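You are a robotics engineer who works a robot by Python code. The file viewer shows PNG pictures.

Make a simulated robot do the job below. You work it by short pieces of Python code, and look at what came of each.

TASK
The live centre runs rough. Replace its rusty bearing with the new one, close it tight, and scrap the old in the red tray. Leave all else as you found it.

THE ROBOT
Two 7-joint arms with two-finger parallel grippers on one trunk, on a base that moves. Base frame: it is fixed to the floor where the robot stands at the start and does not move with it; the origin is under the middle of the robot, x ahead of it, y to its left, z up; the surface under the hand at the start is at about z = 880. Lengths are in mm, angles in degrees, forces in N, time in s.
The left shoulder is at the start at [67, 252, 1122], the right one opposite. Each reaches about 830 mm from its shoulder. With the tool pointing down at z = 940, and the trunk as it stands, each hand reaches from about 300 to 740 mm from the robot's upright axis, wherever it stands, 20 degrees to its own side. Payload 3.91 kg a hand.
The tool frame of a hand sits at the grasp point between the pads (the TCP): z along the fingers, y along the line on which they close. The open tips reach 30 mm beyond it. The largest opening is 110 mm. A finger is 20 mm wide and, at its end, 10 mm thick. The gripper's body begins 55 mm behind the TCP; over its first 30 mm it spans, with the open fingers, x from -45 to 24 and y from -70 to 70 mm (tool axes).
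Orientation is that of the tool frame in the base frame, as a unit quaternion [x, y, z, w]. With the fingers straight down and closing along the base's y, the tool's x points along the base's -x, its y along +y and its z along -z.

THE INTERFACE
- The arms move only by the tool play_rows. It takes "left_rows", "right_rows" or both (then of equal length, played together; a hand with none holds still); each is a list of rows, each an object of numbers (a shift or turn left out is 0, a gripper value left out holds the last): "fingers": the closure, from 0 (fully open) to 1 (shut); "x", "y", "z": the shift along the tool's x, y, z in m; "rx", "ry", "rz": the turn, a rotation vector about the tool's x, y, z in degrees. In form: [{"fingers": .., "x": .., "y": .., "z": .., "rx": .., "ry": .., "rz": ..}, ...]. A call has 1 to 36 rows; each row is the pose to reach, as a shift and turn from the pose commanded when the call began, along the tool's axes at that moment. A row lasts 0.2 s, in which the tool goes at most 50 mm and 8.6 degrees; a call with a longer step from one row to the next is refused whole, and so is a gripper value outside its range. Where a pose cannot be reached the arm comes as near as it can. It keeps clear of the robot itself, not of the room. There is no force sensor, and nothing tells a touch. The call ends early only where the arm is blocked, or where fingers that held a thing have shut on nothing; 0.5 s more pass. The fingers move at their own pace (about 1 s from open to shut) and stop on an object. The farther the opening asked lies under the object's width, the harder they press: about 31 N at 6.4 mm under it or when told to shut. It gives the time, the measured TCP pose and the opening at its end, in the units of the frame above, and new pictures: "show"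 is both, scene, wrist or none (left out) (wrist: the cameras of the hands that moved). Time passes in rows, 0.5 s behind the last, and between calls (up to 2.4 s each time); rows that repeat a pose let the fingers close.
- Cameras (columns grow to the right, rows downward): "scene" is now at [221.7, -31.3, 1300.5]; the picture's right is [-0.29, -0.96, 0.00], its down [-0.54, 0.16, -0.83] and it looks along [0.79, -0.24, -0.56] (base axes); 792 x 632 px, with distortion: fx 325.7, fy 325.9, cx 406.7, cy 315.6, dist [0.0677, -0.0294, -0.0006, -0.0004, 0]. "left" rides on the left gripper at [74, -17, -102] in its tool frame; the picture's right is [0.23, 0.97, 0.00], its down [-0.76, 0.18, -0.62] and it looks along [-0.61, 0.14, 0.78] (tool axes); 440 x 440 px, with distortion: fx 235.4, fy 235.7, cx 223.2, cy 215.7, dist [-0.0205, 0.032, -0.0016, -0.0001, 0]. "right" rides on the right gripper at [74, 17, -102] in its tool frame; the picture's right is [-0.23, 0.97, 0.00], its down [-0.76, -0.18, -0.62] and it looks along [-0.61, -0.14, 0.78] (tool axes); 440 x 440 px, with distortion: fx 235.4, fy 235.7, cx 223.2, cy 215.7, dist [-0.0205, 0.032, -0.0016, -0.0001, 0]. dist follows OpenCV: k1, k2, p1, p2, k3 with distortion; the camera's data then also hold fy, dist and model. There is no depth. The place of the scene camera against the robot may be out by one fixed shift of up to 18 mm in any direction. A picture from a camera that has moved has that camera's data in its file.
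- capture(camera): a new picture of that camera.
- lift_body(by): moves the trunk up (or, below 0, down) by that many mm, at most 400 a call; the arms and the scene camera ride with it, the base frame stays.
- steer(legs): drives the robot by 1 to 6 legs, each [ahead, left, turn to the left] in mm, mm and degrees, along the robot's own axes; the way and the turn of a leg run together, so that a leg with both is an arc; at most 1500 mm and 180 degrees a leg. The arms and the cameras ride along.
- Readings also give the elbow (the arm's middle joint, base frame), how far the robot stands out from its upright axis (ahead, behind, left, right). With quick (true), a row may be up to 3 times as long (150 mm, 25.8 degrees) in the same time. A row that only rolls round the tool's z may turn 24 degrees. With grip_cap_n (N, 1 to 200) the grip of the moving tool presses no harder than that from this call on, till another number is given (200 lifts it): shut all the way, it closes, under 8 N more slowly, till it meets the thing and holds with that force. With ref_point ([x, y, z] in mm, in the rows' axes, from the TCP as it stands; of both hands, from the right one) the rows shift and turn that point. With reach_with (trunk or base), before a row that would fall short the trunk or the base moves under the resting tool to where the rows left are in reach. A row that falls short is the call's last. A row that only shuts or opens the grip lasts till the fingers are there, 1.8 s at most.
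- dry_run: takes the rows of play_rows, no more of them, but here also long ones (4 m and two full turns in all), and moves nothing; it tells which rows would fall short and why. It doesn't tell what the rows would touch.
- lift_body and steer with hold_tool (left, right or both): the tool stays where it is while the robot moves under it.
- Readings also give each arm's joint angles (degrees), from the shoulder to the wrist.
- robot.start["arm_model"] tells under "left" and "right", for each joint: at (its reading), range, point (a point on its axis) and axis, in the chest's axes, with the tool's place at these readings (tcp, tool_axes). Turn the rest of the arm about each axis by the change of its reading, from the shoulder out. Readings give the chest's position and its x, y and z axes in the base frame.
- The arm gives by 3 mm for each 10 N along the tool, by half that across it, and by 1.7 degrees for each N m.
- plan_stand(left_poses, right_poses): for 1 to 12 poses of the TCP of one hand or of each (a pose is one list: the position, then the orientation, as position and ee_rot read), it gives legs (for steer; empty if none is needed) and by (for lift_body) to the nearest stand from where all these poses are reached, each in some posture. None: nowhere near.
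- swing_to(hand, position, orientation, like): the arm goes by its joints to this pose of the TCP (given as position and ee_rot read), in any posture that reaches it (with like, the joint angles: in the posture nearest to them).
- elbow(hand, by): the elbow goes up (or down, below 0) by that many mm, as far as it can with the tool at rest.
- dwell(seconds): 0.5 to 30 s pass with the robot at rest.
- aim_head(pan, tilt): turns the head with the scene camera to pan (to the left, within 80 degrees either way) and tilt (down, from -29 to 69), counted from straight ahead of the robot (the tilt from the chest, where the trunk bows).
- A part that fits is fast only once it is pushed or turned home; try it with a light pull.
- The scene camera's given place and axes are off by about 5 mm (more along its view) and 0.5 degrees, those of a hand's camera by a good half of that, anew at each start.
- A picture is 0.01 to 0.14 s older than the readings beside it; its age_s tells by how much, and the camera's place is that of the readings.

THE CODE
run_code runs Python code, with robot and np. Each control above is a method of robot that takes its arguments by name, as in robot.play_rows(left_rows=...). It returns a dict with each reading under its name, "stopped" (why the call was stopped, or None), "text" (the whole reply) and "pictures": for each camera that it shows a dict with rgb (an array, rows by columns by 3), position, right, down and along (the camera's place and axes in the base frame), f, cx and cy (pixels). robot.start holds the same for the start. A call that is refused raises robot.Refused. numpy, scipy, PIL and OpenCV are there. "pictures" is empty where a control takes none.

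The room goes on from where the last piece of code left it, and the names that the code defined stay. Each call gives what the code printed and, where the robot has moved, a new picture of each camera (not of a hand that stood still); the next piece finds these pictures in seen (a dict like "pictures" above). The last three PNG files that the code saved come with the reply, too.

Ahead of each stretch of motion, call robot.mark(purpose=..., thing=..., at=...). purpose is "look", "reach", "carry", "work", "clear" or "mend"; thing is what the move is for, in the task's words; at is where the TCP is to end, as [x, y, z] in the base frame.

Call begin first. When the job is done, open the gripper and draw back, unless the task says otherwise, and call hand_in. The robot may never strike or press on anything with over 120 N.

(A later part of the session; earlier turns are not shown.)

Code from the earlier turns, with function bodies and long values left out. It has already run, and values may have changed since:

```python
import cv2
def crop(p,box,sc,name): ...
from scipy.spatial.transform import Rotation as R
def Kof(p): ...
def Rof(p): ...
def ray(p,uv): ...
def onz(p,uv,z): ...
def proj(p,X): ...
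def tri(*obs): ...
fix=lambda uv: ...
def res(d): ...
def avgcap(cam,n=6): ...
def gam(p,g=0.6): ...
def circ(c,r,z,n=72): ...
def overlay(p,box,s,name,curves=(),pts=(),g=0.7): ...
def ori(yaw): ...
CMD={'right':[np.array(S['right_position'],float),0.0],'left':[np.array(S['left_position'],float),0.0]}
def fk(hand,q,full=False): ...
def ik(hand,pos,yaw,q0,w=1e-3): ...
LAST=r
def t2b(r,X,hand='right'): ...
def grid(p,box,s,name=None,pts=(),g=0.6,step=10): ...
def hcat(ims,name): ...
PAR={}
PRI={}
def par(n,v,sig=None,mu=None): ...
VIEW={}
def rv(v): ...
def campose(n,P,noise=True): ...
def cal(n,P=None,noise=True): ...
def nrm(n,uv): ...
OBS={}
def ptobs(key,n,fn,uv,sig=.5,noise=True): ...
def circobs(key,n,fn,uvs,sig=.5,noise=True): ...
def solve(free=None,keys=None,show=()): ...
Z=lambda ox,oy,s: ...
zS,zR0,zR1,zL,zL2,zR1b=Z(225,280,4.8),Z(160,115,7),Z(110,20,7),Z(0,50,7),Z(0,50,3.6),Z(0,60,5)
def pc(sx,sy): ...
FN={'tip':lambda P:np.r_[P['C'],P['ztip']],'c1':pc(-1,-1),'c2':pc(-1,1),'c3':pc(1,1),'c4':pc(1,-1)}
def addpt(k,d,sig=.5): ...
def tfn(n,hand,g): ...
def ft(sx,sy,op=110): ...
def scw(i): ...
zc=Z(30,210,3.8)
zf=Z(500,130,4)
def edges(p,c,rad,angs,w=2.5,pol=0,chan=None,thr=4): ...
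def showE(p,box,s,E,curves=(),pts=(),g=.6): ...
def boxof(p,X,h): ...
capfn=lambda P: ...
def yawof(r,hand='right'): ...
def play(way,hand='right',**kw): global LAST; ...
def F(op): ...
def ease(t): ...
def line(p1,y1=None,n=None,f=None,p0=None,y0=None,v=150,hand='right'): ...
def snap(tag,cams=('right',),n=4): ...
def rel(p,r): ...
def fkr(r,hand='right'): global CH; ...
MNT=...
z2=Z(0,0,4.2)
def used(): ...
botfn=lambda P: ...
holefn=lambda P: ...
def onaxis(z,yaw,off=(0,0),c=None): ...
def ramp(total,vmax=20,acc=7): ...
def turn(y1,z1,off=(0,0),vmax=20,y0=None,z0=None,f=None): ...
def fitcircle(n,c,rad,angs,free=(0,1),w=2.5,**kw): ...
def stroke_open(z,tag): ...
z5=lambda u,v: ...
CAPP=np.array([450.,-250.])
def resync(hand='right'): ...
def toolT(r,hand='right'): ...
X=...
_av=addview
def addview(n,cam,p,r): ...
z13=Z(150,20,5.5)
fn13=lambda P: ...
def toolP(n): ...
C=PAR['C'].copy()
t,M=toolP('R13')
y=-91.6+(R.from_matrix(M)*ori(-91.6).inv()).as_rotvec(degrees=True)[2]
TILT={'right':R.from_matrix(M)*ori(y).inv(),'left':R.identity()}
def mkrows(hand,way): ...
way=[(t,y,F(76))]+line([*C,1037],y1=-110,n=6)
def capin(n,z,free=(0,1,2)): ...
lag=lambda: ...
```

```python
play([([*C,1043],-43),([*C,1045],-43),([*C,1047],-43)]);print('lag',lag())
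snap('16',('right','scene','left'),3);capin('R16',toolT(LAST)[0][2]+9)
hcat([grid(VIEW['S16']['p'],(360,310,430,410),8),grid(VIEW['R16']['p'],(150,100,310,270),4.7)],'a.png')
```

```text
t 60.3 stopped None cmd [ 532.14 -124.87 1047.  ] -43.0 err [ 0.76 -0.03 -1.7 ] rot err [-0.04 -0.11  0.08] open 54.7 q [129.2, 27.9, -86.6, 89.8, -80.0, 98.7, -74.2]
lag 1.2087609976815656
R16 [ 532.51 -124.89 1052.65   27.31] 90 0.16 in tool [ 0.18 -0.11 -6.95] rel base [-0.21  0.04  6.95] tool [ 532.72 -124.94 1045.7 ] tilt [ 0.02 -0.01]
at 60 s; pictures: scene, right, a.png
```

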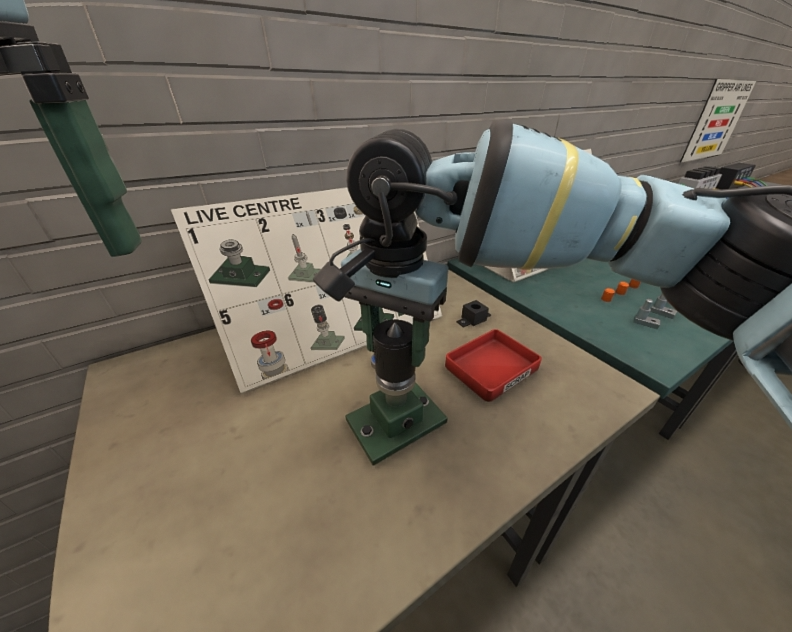

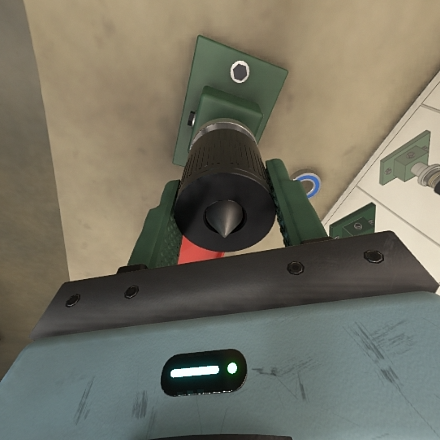

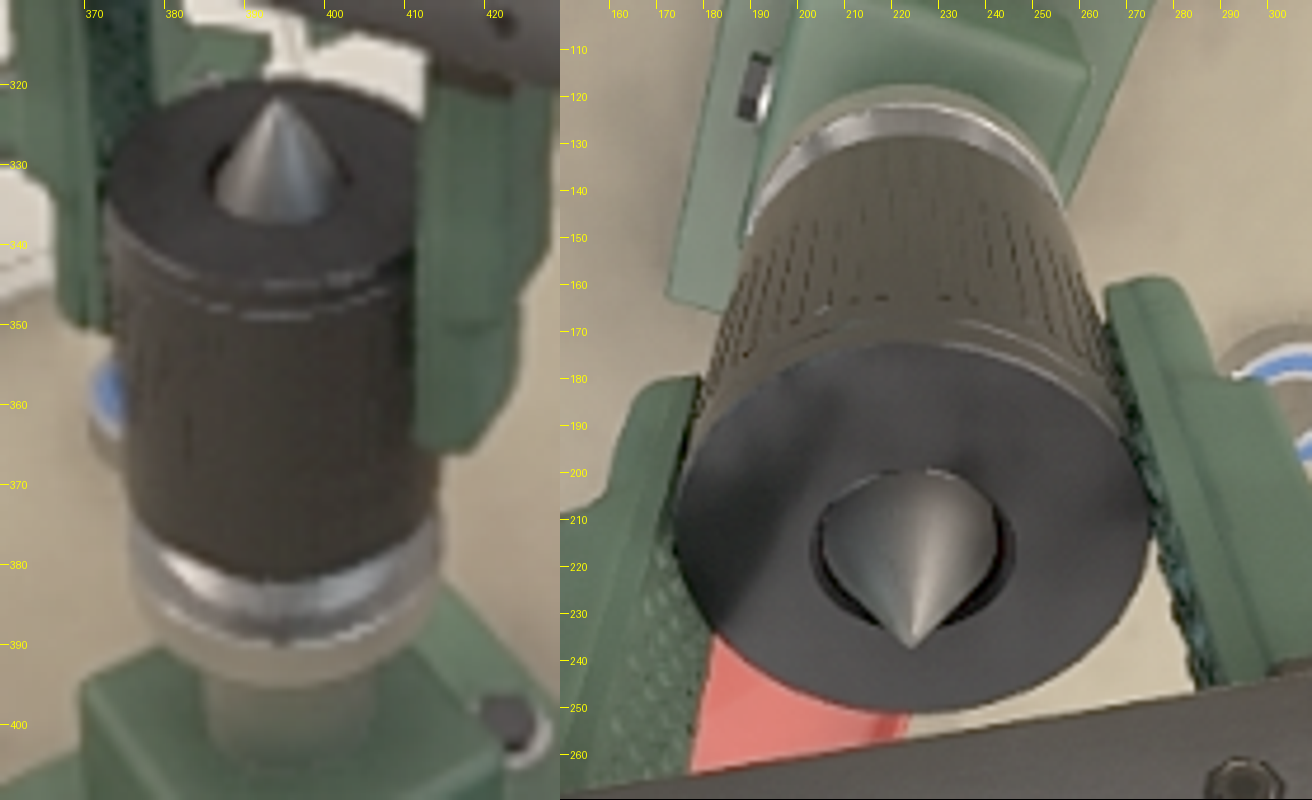

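```python
CMD['right'][0]+=np.array([.2,.2,0])
robot.mark(purpose='carry',thing='cap of the live centre',at=[450,-250,935])
ok=True
for z,n in((1053,2),(1061,3),(1073,3)):
    play(line([*C,z],n=n));print('lag',lag())
    if lag()>2.5 or LAST['stopped']: ok=False;break
snap('17',('right','scene','left'),3);capin('R17',toolT(LAST)[0][2]+7)
hcat([grid(VIEW['S17']['p'],(360,290,430,410),7),grid(VIEW['R17']['p'],(150,90,310,270),4.7)],'a.png')
```

```text
t 61.0 stopped None cmd [ 532.14 -124.87 1053.  ] -43.0 err [ 0.56 -1.43  0.5 ] rot err [-0.11  0.04  0.08] open 54.7 q [129.8, 27.8, -86.2, 89.4, -79.5, 99.4, -74.3]
lag -0.6291956256154663
t 61.9 stopped None cmd [ 532.14 -124.87 1061.  ] -43.0 err [-0.44 -1.93  0.3 ] rot err [-0.04 -0.11  0.08] open 54.7 q [130.4, 27.6, -85.8, 88.9, -79.0, 100.1, -74.4]
lag -0.2533340683780807
t 62.8 stopped None cmd [ 532.14 -124.87 1073.  ] -43.0 err [-0.24 -1.33  1.2 ] rot err [-0.11  0.04  0.08] open 54.7 q [131.4, 27.3, -85.1, 88.0, -78.2, 101.3, -74.7]
lag -1.0997612251062492
R17 [ 531.75 -125.38 1080.58   27.31] 88 0.15 in tool [ 0.07 -0.14 -6.81] rel base [-0.14 -0.05  6.81] tool [ 531.89 -125.33 1073.77] tilt [-0.09 -0.  ]
at 63 s; pictures: scene, right, a.png
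```

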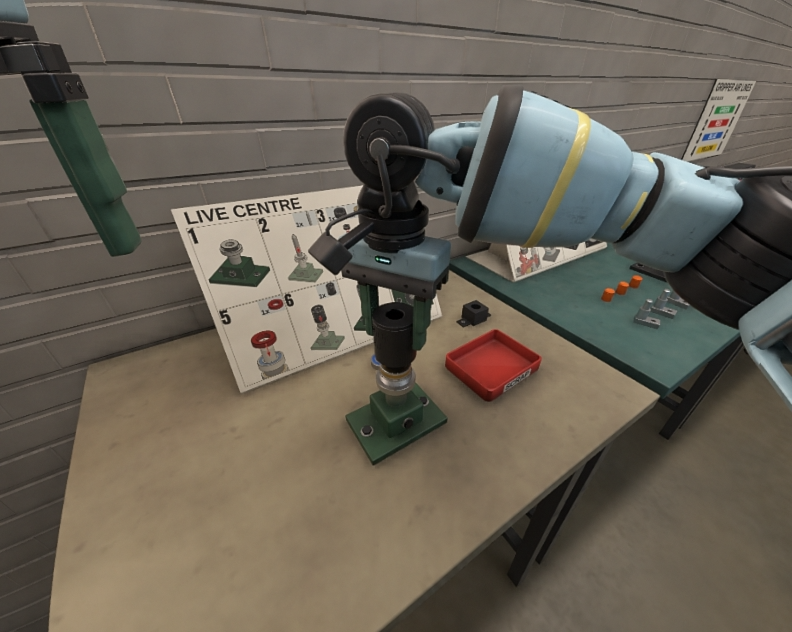

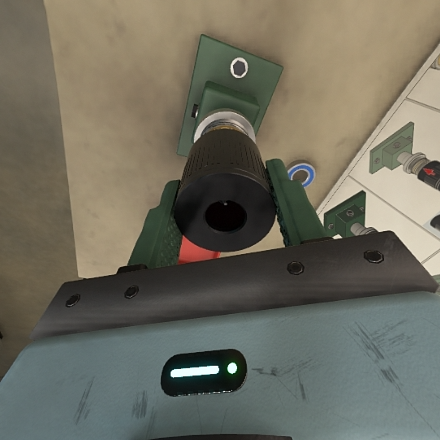

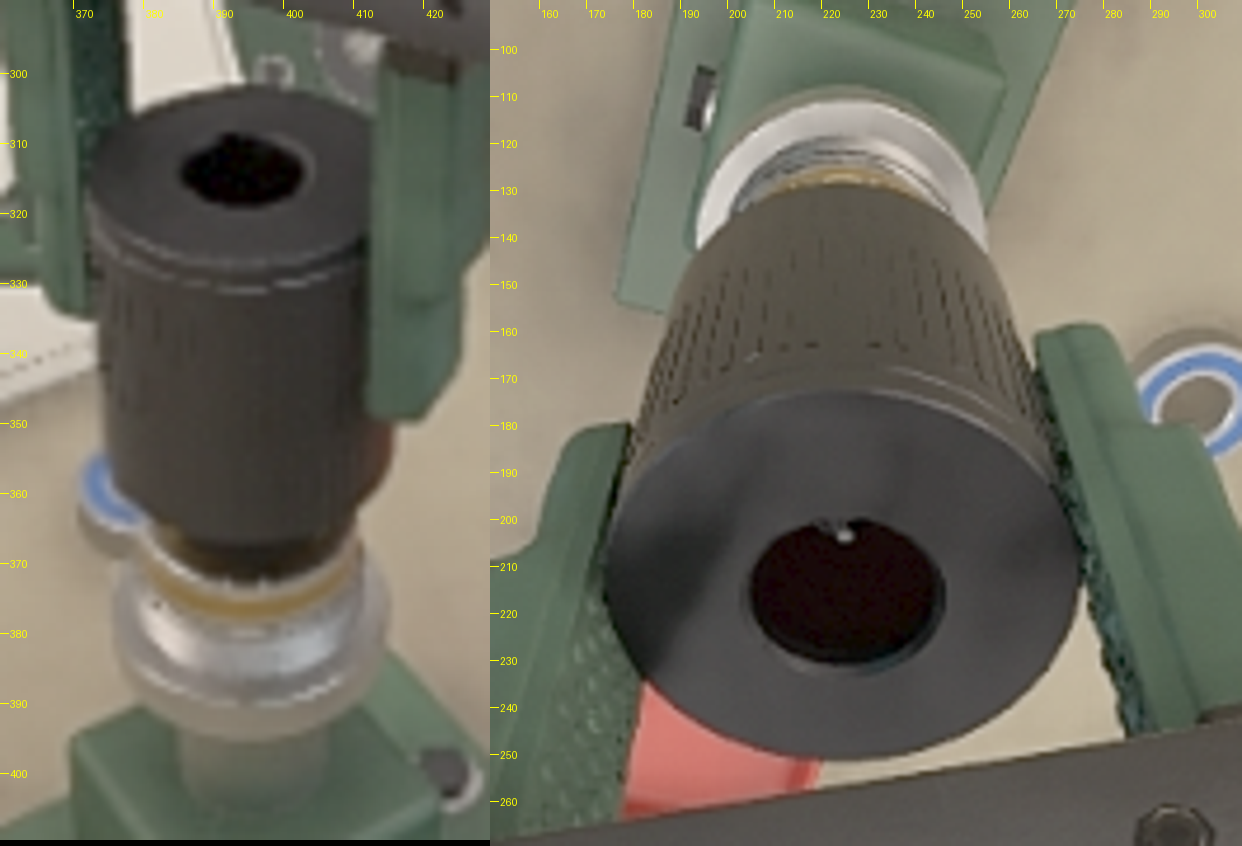

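```python
play(line([*C,1140],n=6));print('lag',lag())
snap('18',('right','scene','left'),4);capin('R18',toolT(LAST)[0][2]+7)
hcat([grid(VIEW['S18']['p'],(360,290,430,410),8),grid(VIEW['L18']['p'],(0,70,100,190),8)],'a.png')
```

```text
t 64.5 stopped None cmd [ 532.14 -124.87 1140.  ] -43.0 err [-0.04  0.67  0.2 ] rot err [-0.04 -0.11  0.08] open 54.7 q [141.9, 24.7, -89.8, 81.0, -69.7, 103.2, -78.3]
lag -0.8651723907944415
R18 [ 532.29 -124.45 1147.77   27.31] 90 0.21 in tool [ 0.23 -0.1  -7.03] rel base [-0.24  0.09  7.03] tool [ 532.53 -124.54 1140.74] tilt [-0.02 -0.01]
at 64 s; pictures: scene, right, a.png
```

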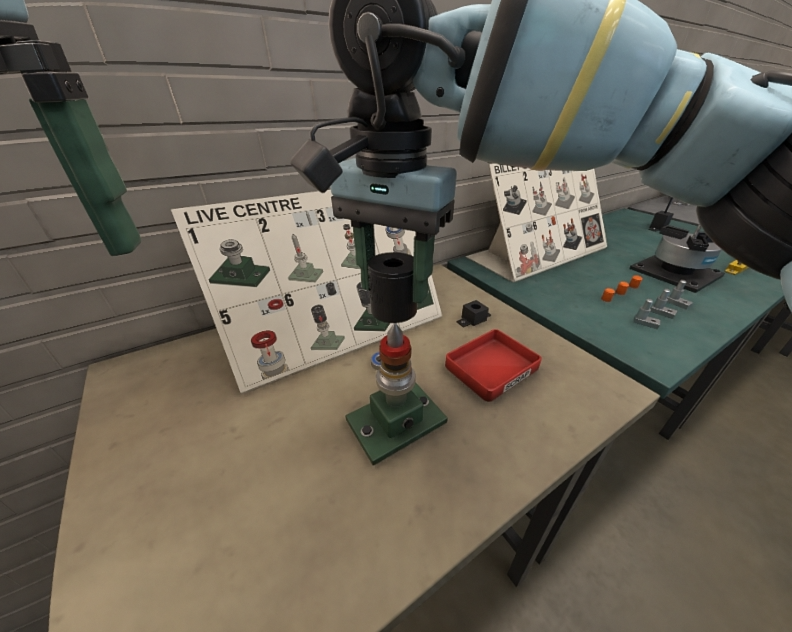

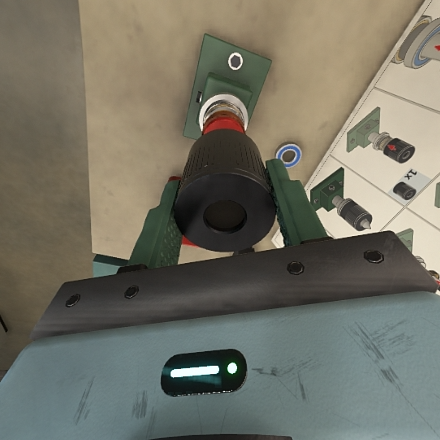

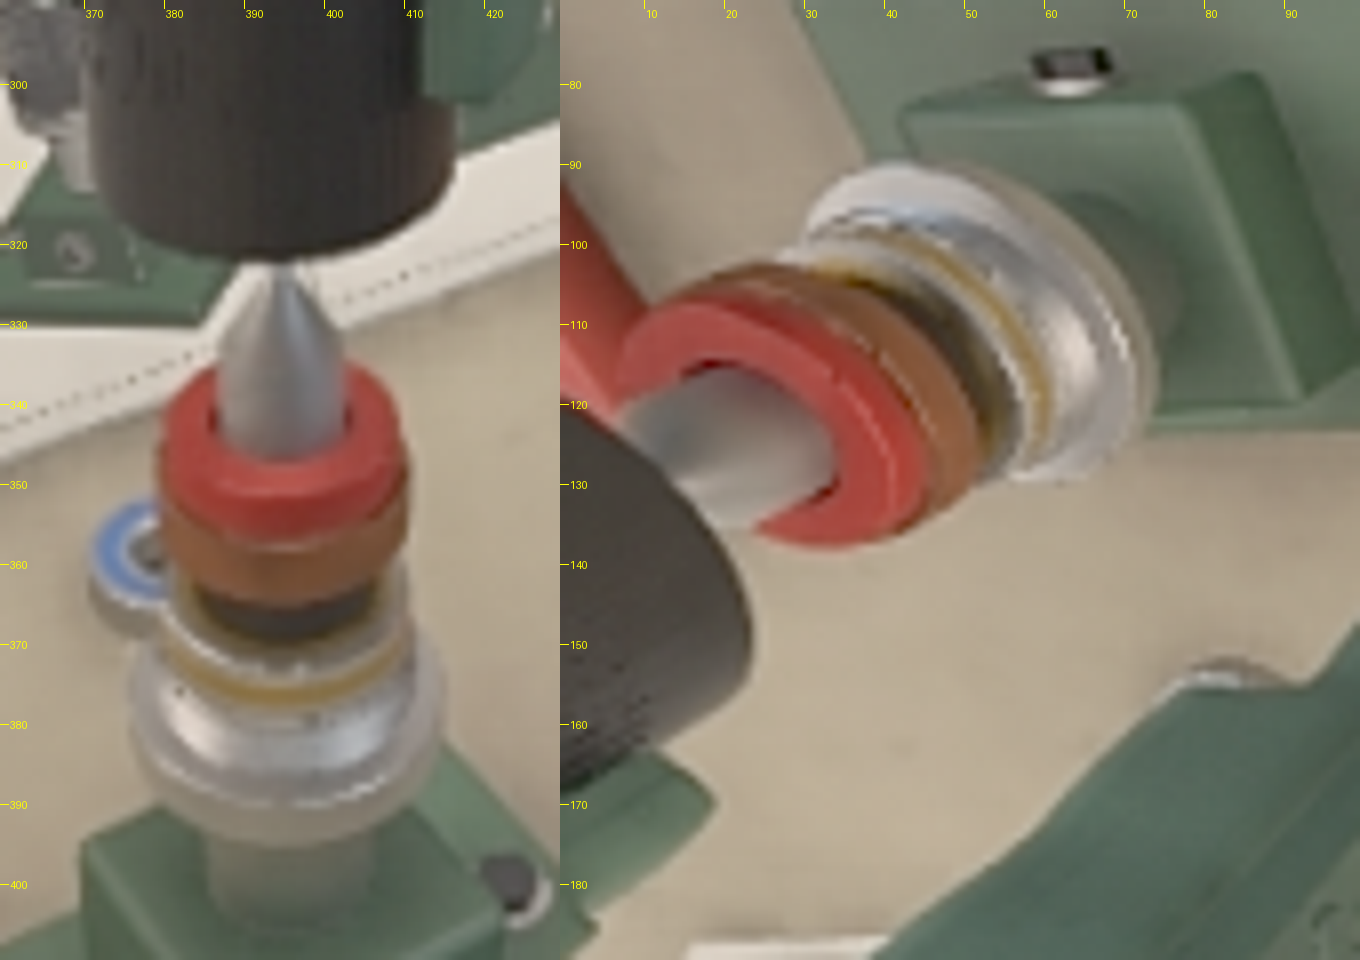

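```python
def path(pts,y1=None,f=None,v=200,rad=45,n=None,yfrac=(0,1),hand='right',p0=None,y0=None):
    P=[CMD[hand][0] if p0 is None else np.array(p0,float)]+[np.array(p,float) for p in pts];y0=CMD[hand][1] if y0 is None else y0;y1=y0 if y1 is None else y1
    Q=[P[0]];rads=np.broadcast_to(rad,(max(len(P)-2,1),))
    for i in range(1,len(P)-1):
        a,b=P[i-1]-P[i],P[i+1]-P[i];la,lb=np.linalg.norm(a),np.linalg.norm(b)
        A=P[i]+a/la*min(rads[i-1],la*(1 if i==1 else .5));Bq=P[i]+b/lb*min(rads[i-1],lb*(1 if i==len(P)-2 else .5))
        Q+=[(1-t)**2*A+2*t*(1-t)*P[i]+t*t*Bq for t in np.linspace(0,1,15)]
    Q=np.array(Q+[P[-1]]);s=np.r_[0,np.cumsum(np.linalg.norm(np.diff(Q,axis=0),axis=1))]
    ts=ramp(s[-1],v*.2,v*.2/3.5)
    k=1
    while True:
        ys=y0+(y1-y0)*np.clip((ts-yfrac[0])/(yfrac[1]-yfrac[0]),0,1)
        if np.abs(np.diff(np.r_[y0,ys])).max()<8.4:break
        k*=.93;ts=ramp(s[-1],v*.2*k,v*.2*k/3.5)
    return [(np.array([np.interp(t*s[-1],s,Q[:,j]) for j in range(3)]),y,f) for t,y in zip(ts,ys)]
way=path([[*CAPP,1135],[*CAPP,940]],y1=0,rad=70)+[([*CAPP,937],0),([*CAPP,934],0)]
print([(round(float(np.linalg.norm(w[0][:2]-C))),round(float(w[0][2]-55))) for w in way])
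print(robot.dry_run(right_rows=mkrows('right',way))['text'])
play(way);print('lag',lag())
snap('19',('right','scene','left'),4);capin('R19',toolT(LAST)[0][2]+7)
s=cal('S19');grid(s,boxof(s,[*CAPP,900],50),7,'a.png')
```

```text
[(11, 1085), (32, 1084), (65, 1083), (103, 1079), (135, 1060), (149, 1026), (150, 988), (150, 950), (150, 917), (150, 896), (150, 885), (150, 882), (150, 879)]
every row is in reach
t 67.3 stopped None cmd [ 450. -250.  934.] 0.0 err [1.1 0.3 0.1] rot err [-0.11  0.11  0.11] open 54.7 q [122.2, 55.0, -95.1, 117.4, -88.4, 87.6, -117.8]
lag -0.2125536170083251
R19 [ 531.79 -124.25  940.72   27.31] 19 0.24 in tool [-81.3  125.57  -6.62] rel base [ 81.2  125.65   6.24] tool [ 450.59 -249.9   934.47] tilt [-0.18 -0.05]
at 67 s; pictures: scene, right, a.png
```

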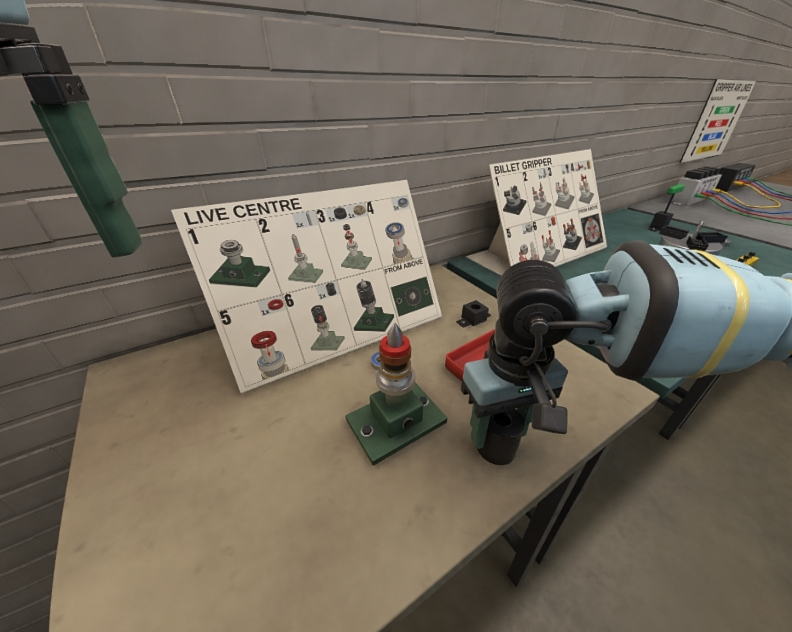

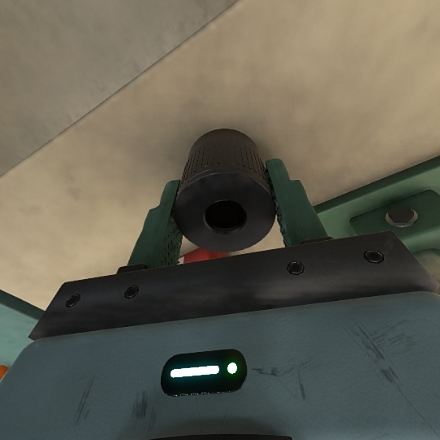

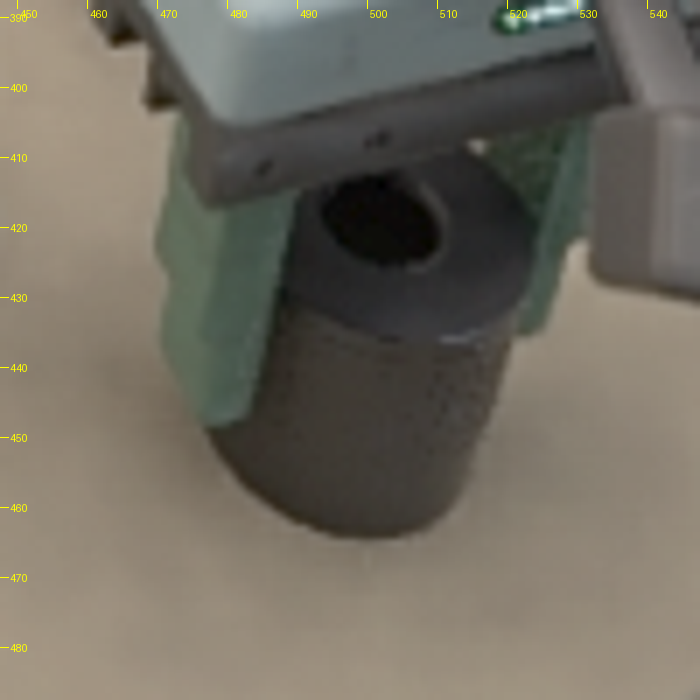

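```python
play([([*CAPP,932.5],0),([*CAPP,931],0)]);print('lag',lag())
snap('20',('right','scene','left'),4);print(toolT(LAST)[0])
def shift(a,b,box):
    A=VIEW[a]['p']['rgbf'].mean(2)[box[1]:box[3],box[0]:box[2]].astype(np.float32);Bq=VIEW[b]['p']['rgbf'].mean(2)[box[1]:box[3],box[0]:box[2]].astype(np.float32)
    return cv2.findTransformECC(A,Bq,np.eye(2,3,dtype=np.float32),cv2.MOTION_TRANSLATION)[1][:,2]
p=cal('R19');Xb=onz(p,(400,217),912);print('shift px',shift('R19','R20',(370,195,430,232)),'per mm down',proj(p,Xb+[0,0,1])-proj(p,Xb))
# stack heights
ims=[]
for n,box,s in(('S20',(365,315,425,400),9),('L20',(0,80,85,150),10)):
    p=cal(n)
    x,E,e=fitcircle(n,[*C,1036],19,np.arange(0,360,6)[[abs((a-(345 if n[0]=='S' else 305)+180)%360-180)>45 and abs((a-(345 if n[0]=='S' else 305)+180)%360-180)<90 for a in np.arange(0,360,6)]],(2,3),chan=(1,-1,0),pol=-1);print(n,'seal top',x,e)
    ims.append(showE(p,box,s,E,[circ(C,19,1036),circ(C,19,1028),circ(C,20.6,1028),circ(C,20.6,1016),circ(C,28,980)],[FN['tip'](PAR)]))
hcat(ims,'a.png')
```

```text
t 68.0 stopped None cmd [ 450. -250.  931.] 0.0 err [0.9 0.3 3. ] rot err [0. 0. 0.] open 54.7 q [122.1, 55.0, -95.0, 117.4, -88.6, 87.5, -117.7]
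lag -3.2688754445841823
[ 450.22 -249.86  934.38]
shift px [ 0.02 -0.03] per mm down [[0.85 0.89]]
S20 seal top [ 532.14 -124.87 1036.71   18.59] 0.26501813502117955
L20 seal top [ 532.14 -124.87 1035.83   19.16] 0.4247077029092168
at 68 s; pictures: scene, a.png
```

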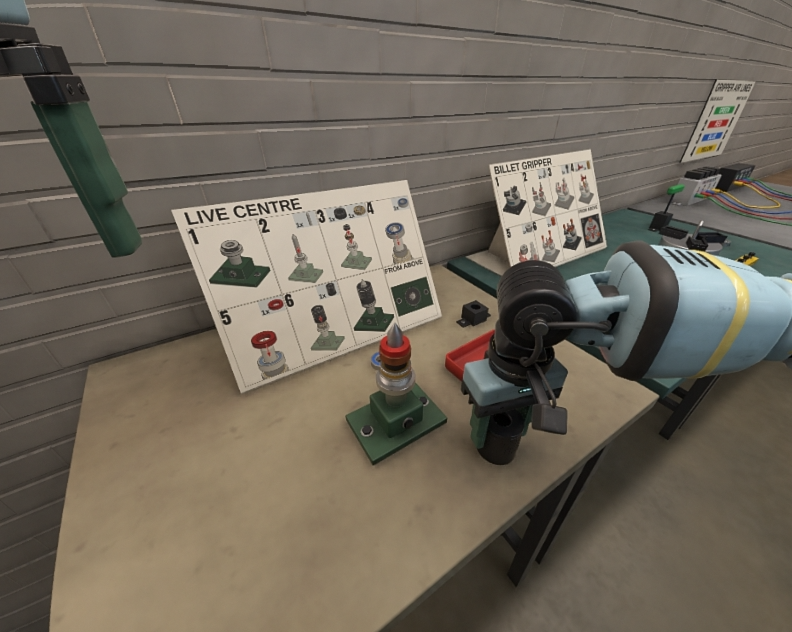

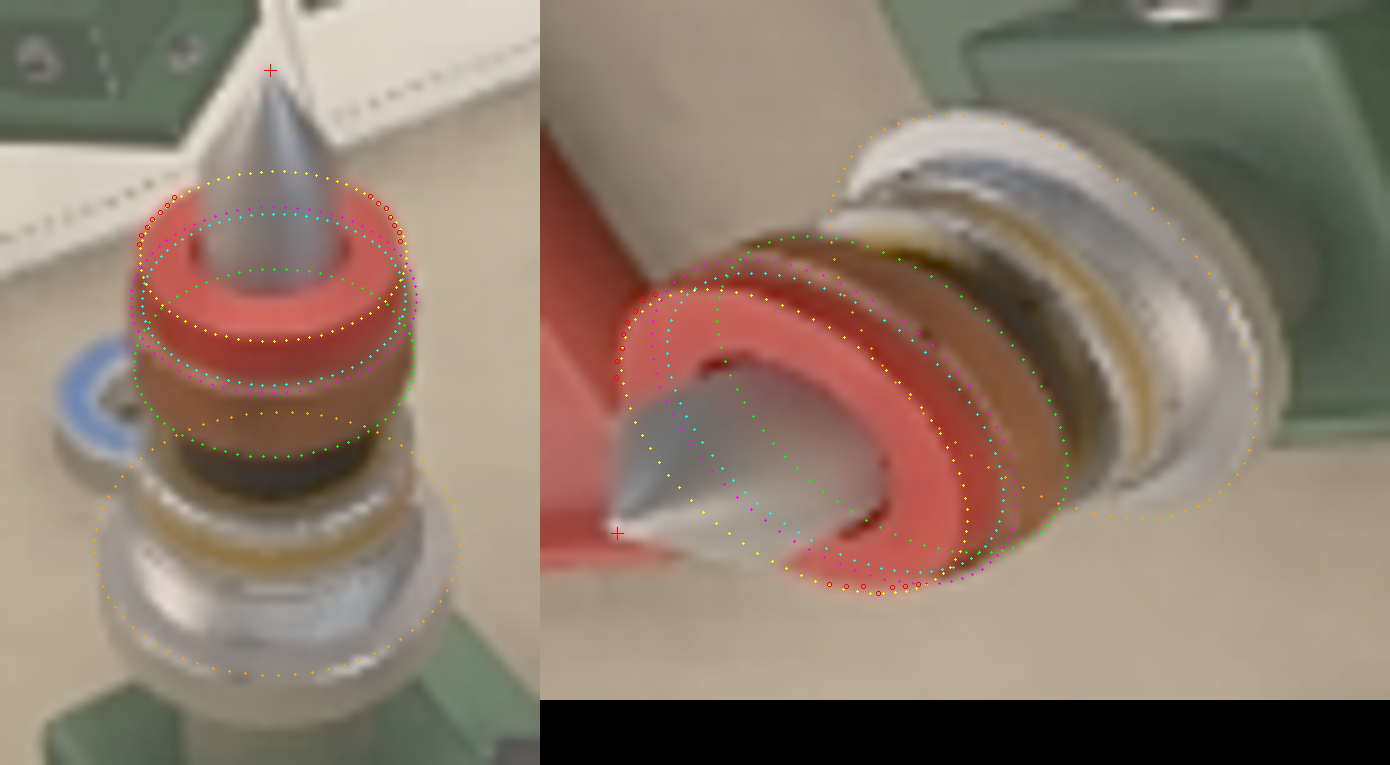

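```python
robot.mark(purpose='clear',thing='cap of the live centre',at=[450,-250,990])
play([([*CAPP,934],0,F(72)),([*CAPP,934],0,F(72))])
snap('21',('right',),3)
x,E,e=fitcircle('R21',[*CAPP,941.3],PAR['cap'][0],np.arange(0,360,4),(0,1,2));print(x,e,toolT(LAST)[0])
robot.mark(purpose='reach',thing='red seal ring',at=[float(C[0]),float(C[1]),1059.5])
way=path([[*CAPP,1125],[*C,1125],[*C,1059.5]],rad=(75,30),v=220)
way=[(p,y,F(56) if p[2]>1010 else None) for p,y,f in way]
print([(round(float(np.linalg.norm(w[0][:2]-C))),round(float(w[0][2]-30))) for w in way])
play(way)
snap('22',('right','scene','left'),4)
def ringfit(n,c,rad,angs,free=(0,1,2),**kw):
    x,E,e=fitcircle(n,c,rad,angs,free,**kw);t,M=toolT(VIEW[n]['r']);print(n,x,len(E),round(e,2),'in tool',(x[:3]-t)@M,'rel base',x[:3]-t,'tool',t);return x,E
p=cal('R22');t,M=toolT(LAST)
tips=[t+M@ft(a,b,LAST['right_opening'])(PAR) for a in(-1,1) for b in(-1,1)]
showE(p,(160,120,290,230),9,[],[circ(C,19,1036),circ(C,19,1028),circ(C,20.6,1028),circ(C,20.6,1016)],[FN['tip'](PAR)]+tips).save('a.png')
```

```text
t 68.5 stopped None cmd [ 450. -250.  934.] 0.0 err [ 1.2  0.3 -0.2] rot err [0. 0. 0.] open 72.0 q [122.1, 55.1, -95.0, 117.5, -88.6, 87.5, -117.6]
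[ 450.29 -250.07  941.06   27.31] 0.1270977406298499 [ 450.39 -249.98  934.12]
[(150, 916), (150, 941), (150, 979), (150, 1022), (140, 1064), (107, 1090), (64, 1095), (20, 1094), (0, 1067), (0, 1042), (0, 1030)]
t 71.2 stopped None cmd [ 532.14 -124.87 1059.5 ] 0.0 err [1.16 0.97 0.6 ] rot err [ 0.    0.   -0.11] open 55.8 q [132.9, 27.7, -89.6, 88.9, -76.9, 97.5, -117.8]
at 71 s; pictures: scene, right, a.png
```

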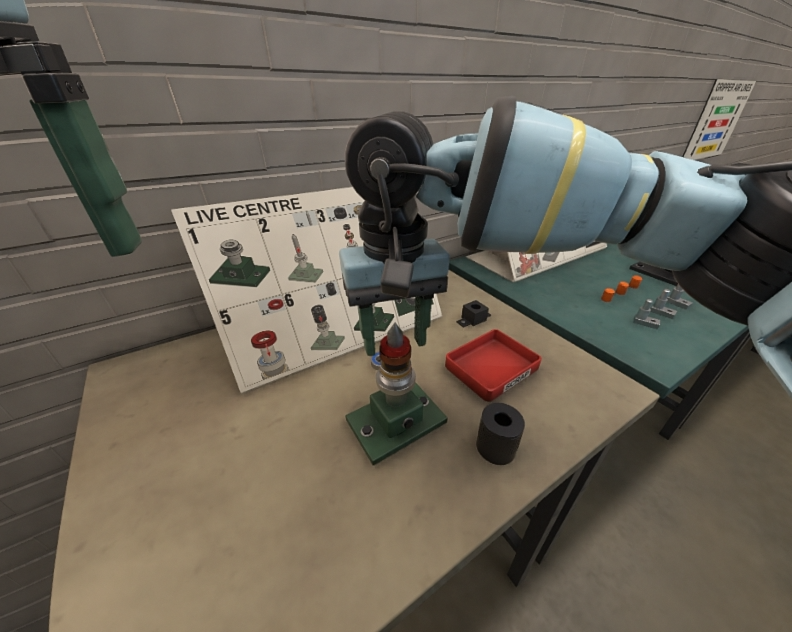

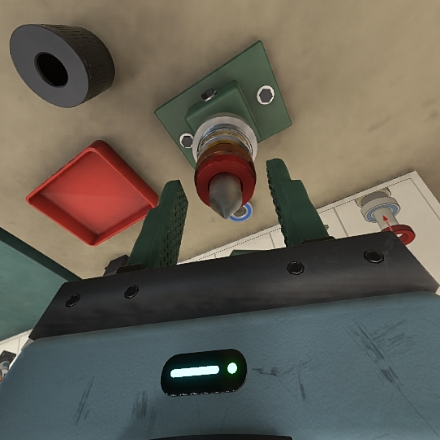

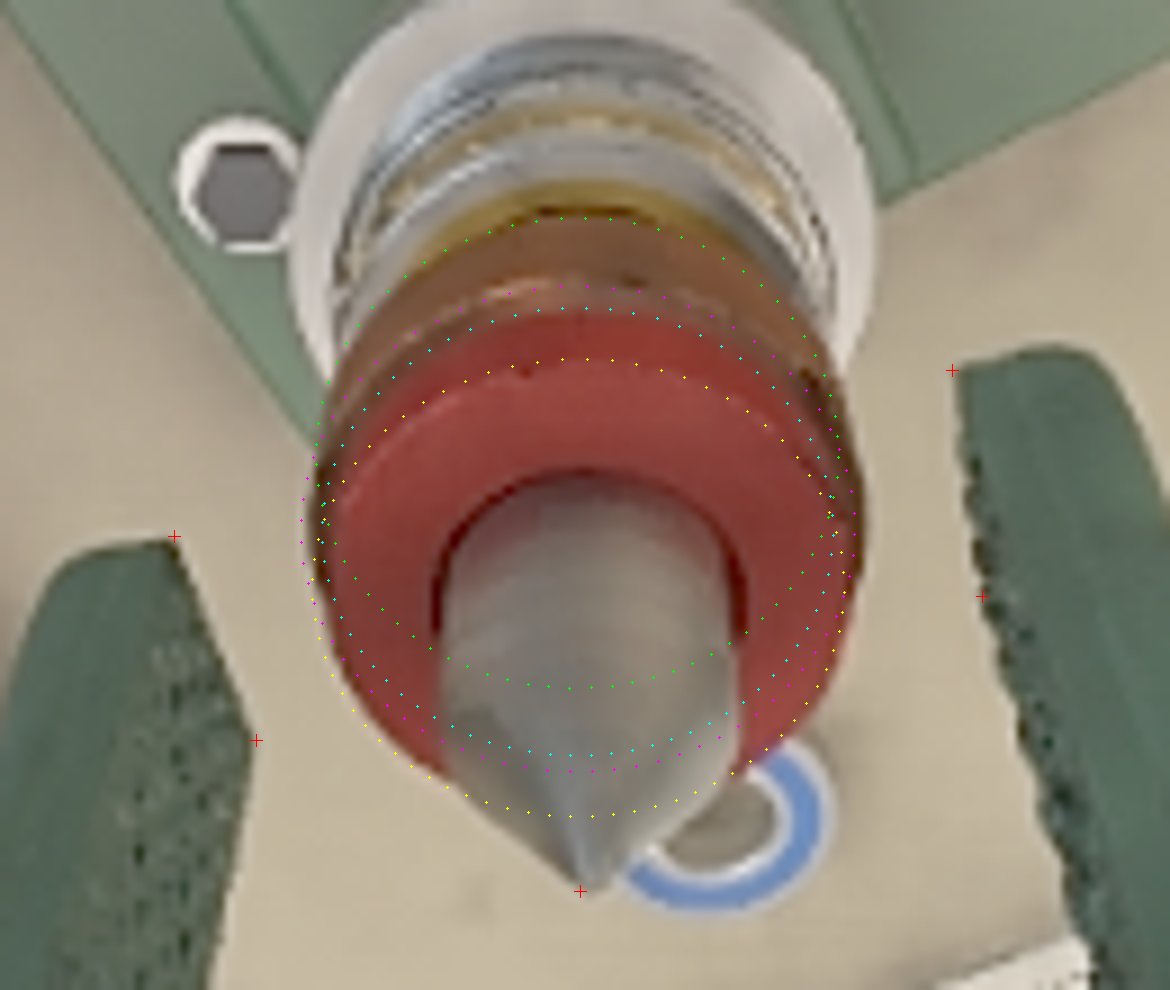

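```python
print(toolT(LAST)[0])
play([([*C,1059.],0,F(48)),([*C,1059.],0,1.)]);print(toolT(LAST)[0])
snap('23',('right',),3)
robot.mark(purpose='carry',thing='red seal ring',at=[420,-140,909])
play(line([*C,1065],n=3));print('lag',lag())
snap('24',('right','scene'),3)
hcat([grid(VIEW['S24']['p'],(360,310,430,400),7)]+[grid(VIEW[n]['p'],(170,120,280,230),5) for n in('R23','R24')],'a.png')
```

```text
[ 532.67 -124.65 1059.9 ]
t 72.1 stopped None cmd [ 532.14 -124.87 1059.  ] 0.0 err [0.86 1.17 0.9 ] rot err [ 0.    0.   -0.11] open 36.2 q [132.9, 27.7, -89.6, 89.0, -76.9, 97.5, -117.8]
[ 532.44 -124.3  1059.96]
t 73.0 stopped None cmd [ 532.14 -124.87 1065.  ] 0.0 err [ 1.26 -0.33  0.8 ] rot err [ 0.   -0.11 -0.11] open 36.2 q [133.3, 27.6, -89.3, 88.6, -76.5, 98.0, -117.9]
lag -0.5907999579376337
at 73 s; pictures: scene, right, a.png
```

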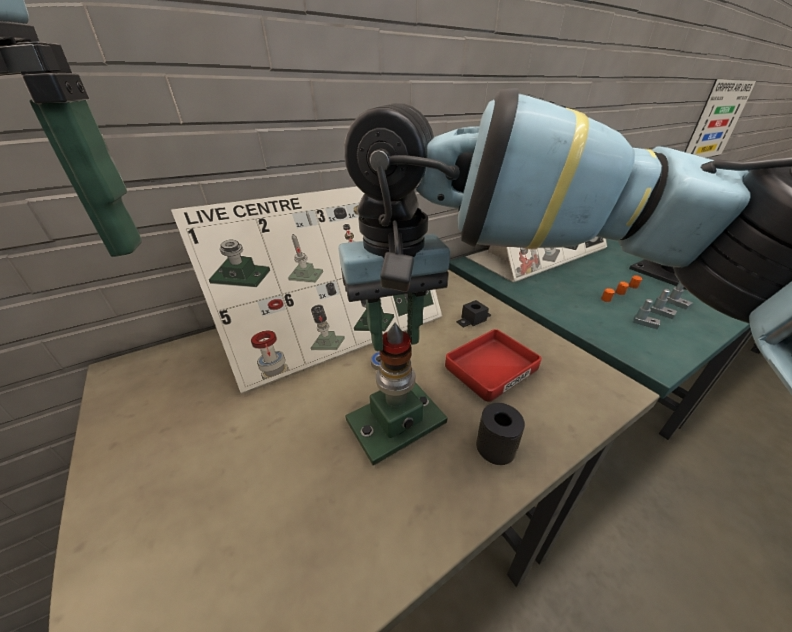

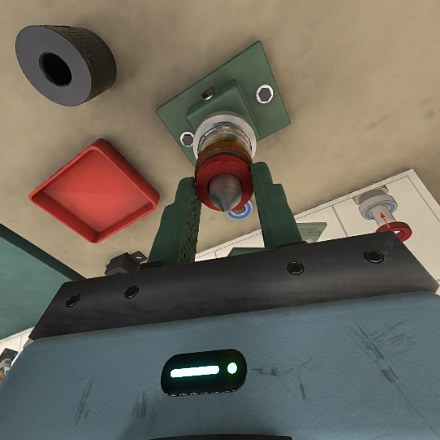

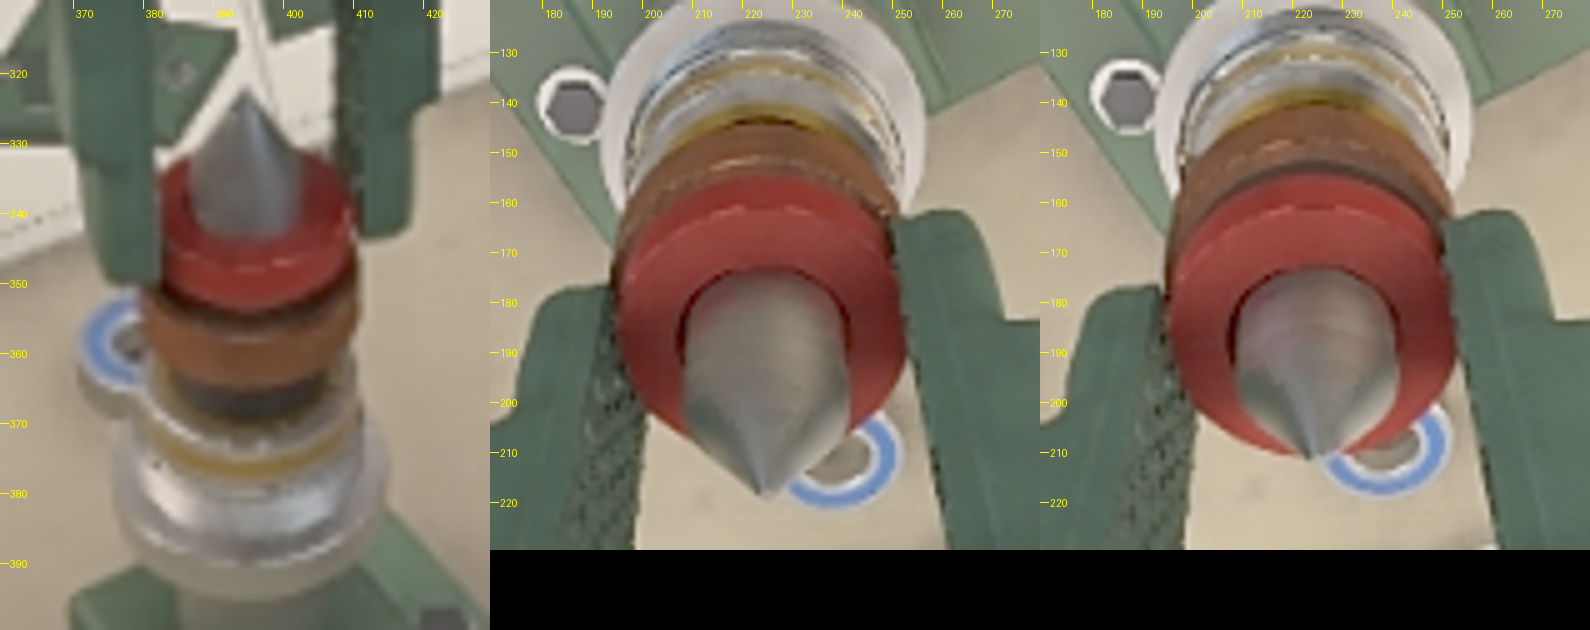

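```python
SEALP=np.array([420.,-140.])
way=path([[*C,1125],[*SEALP,1120],[*SEALP,916]],rad=(22,60),v=190)+[([*SEALP,912.5],0),([*SEALP,910.3],0)]
print([(round(float(np.linalg.norm(w[0][:2]-C))),round(float(w[0][2]-32))) for w in way])
print(robot.dry_run(right_rows=mkrows('right',way))['text'])
play(way);print('lag',lag())
snap('25',('right','scene','left'),3);print(toolT(LAST)[0])
s=cal('S25')
hcat([grid(s,boxof(s,[*SEALP,890],40),7),grid(VIEW['R25']['p'],(170,120,280,230),5),grid(s,(365,315,425,400),6)],'a.png')
```

```text
[(0, 1044), (0, 1065), (12, 1091), (49, 1091), (85, 1084), (109, 1057), (113, 1021), (113, 984), (113, 947), (113, 916), (113, 895), (113, 884), (113, 880), (113, 878)]
every row is in reach
t 76.2 stopped None cmd [ 420.  -140.   910.3] 0.0 err [-0.4  0.2  1. ] rot err [0. 0. 0.] open 36.2 q [121.0, 38.7, -98.3, 120.1, -91.0, 83.2, -98.7]
lag -1.3709141560566422
[ 419.22 -139.77  911.62]
at 76 s; pictures: scene, right, a.png
```

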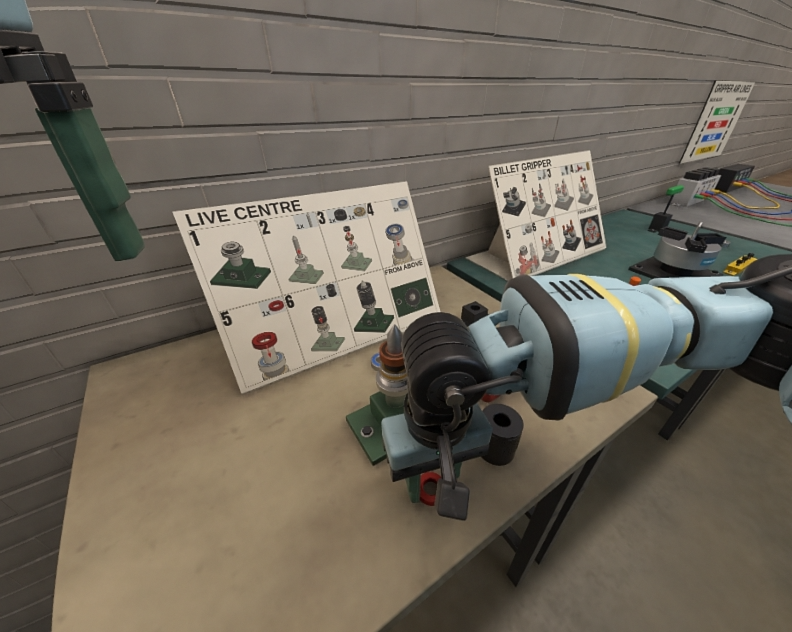

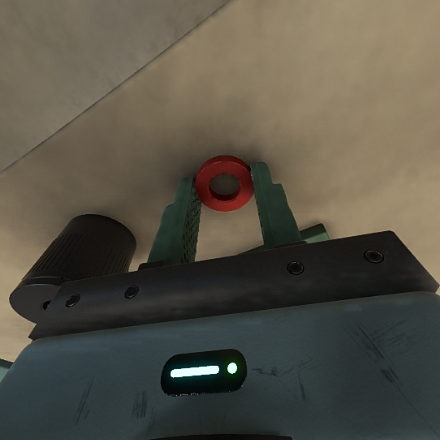

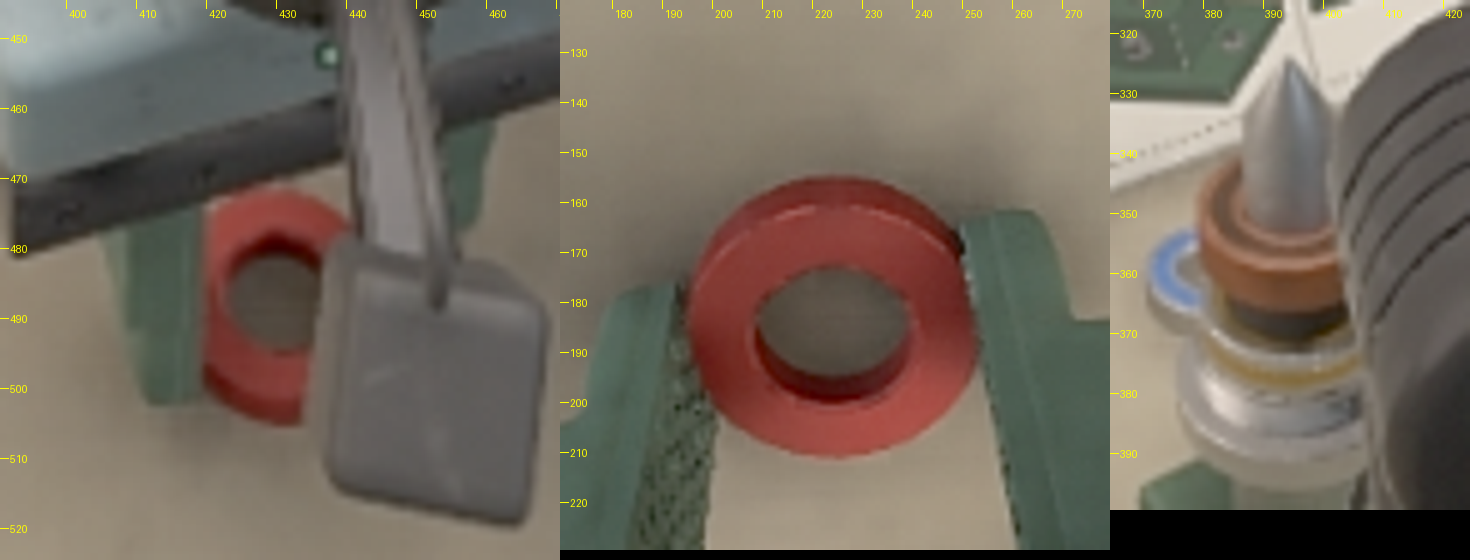

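```python
print(LAST['text'])
robot.mark(purpose='clear',thing='red seal ring',at=[420,-140,960])
play([([*SEALP,911.3],0,F(58)),([*SEALP,911.3],0,F(58))])
snap('26',('right',),3)
robot.mark(purpose='reach',thing='rusty bearing',at=[float(C[0]),float(C[1]),1047])
way=path([[*SEALP,1125],[*C,1125],[*C,1047]],rad=(56,30),v=220)
print([(round(float(np.linalg.norm(w[0][:2]-C))),round(float(w[0][2]-30))) for w in way])
play(way)
snap('27',('right','scene','left'),4)
p=cal('R27');t,M=toolT(LAST);print(t)
tips=[t+M@ft(a,b,LAST['right_opening'])(PAR) for a in(-1,1) for b in(-1,1)]
hcat([showE(p,(160,120,290,245),7,[],[circ(C,20.6,1028),circ(C,20.6,1016)],[FN['tip'](PAR)]+tips),grid(VIEW['R26']['p'],(170,120,280,230),5)],'a.png')
```

```text
clock: 76.2
left_position: [442.1, 120.7, 1250.5]
left_ee_rot: [0.0, 1.0, 0.0, 0.0]
left_opening: 110.0
left_joint angles: [150.2, 25.6, -79.2, 86.3, -59.7, 114.6, -109.7]
left_elbow: [326.1, 367.8, 1297.2]
right_position: [419.6, -139.8, 911.3]
right_ee_rot: [0.0, 1.0, 0.0, 0.0]
right_opening: 36.2
right_joint angles: [121.0, 38.7, -98.3, 120.1, -91.0, 83.2, -98.7]
right_elbow: [343.4, -438.5, 1138.3]
right joints allow a turn about the tool's z of: [270.0, -70.0]
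trunk travel left (down, up): [-387.0, 127.0]
robot x, y, heading: [2.1, 1.8, -0.3]
stands out: [490.0, 295.0, 442.0, 504.0]
chest position: [47.3, 0.5, 1135.6]
chest axes: [[0.8855, -0.0001, -0.4647], [0.0, 1.0, -0.0002], [0.4647, 0.0002, 0.8855]]
head pan, tilt: [-17.1, 34.1]
t 76.7 stopped None cmd [ 420.  -140.   911.3] 0.0 err [-0.2  0.  -0.2] rot err [ 0.    0.   -0.11] open 57.8 q [121.0, 38.7, -98.3, 120.2, -91.0, 83.3, -98.6]
[(113, 893), (113, 915), (113, 949), (113, 988), (113, 1028), (108, 1067), (80, 1092), (41, 1095), (5, 1084), (0, 1051), (0, 1028), (0, 1017)]
t 79.5 stopped None cmd [ 532.14 -124.87 1047.  ] 0.0 err [ 0.46  0.57 -1.1 ] rot err [0. 0. 0.] open 57.8 q [131.8, 28.0, -89.9, 89.9, -77.8, 96.5, -117.4]
[ 532.   -125.28 1046.71]
at 80 s; pictures: scene, right, a.png
```

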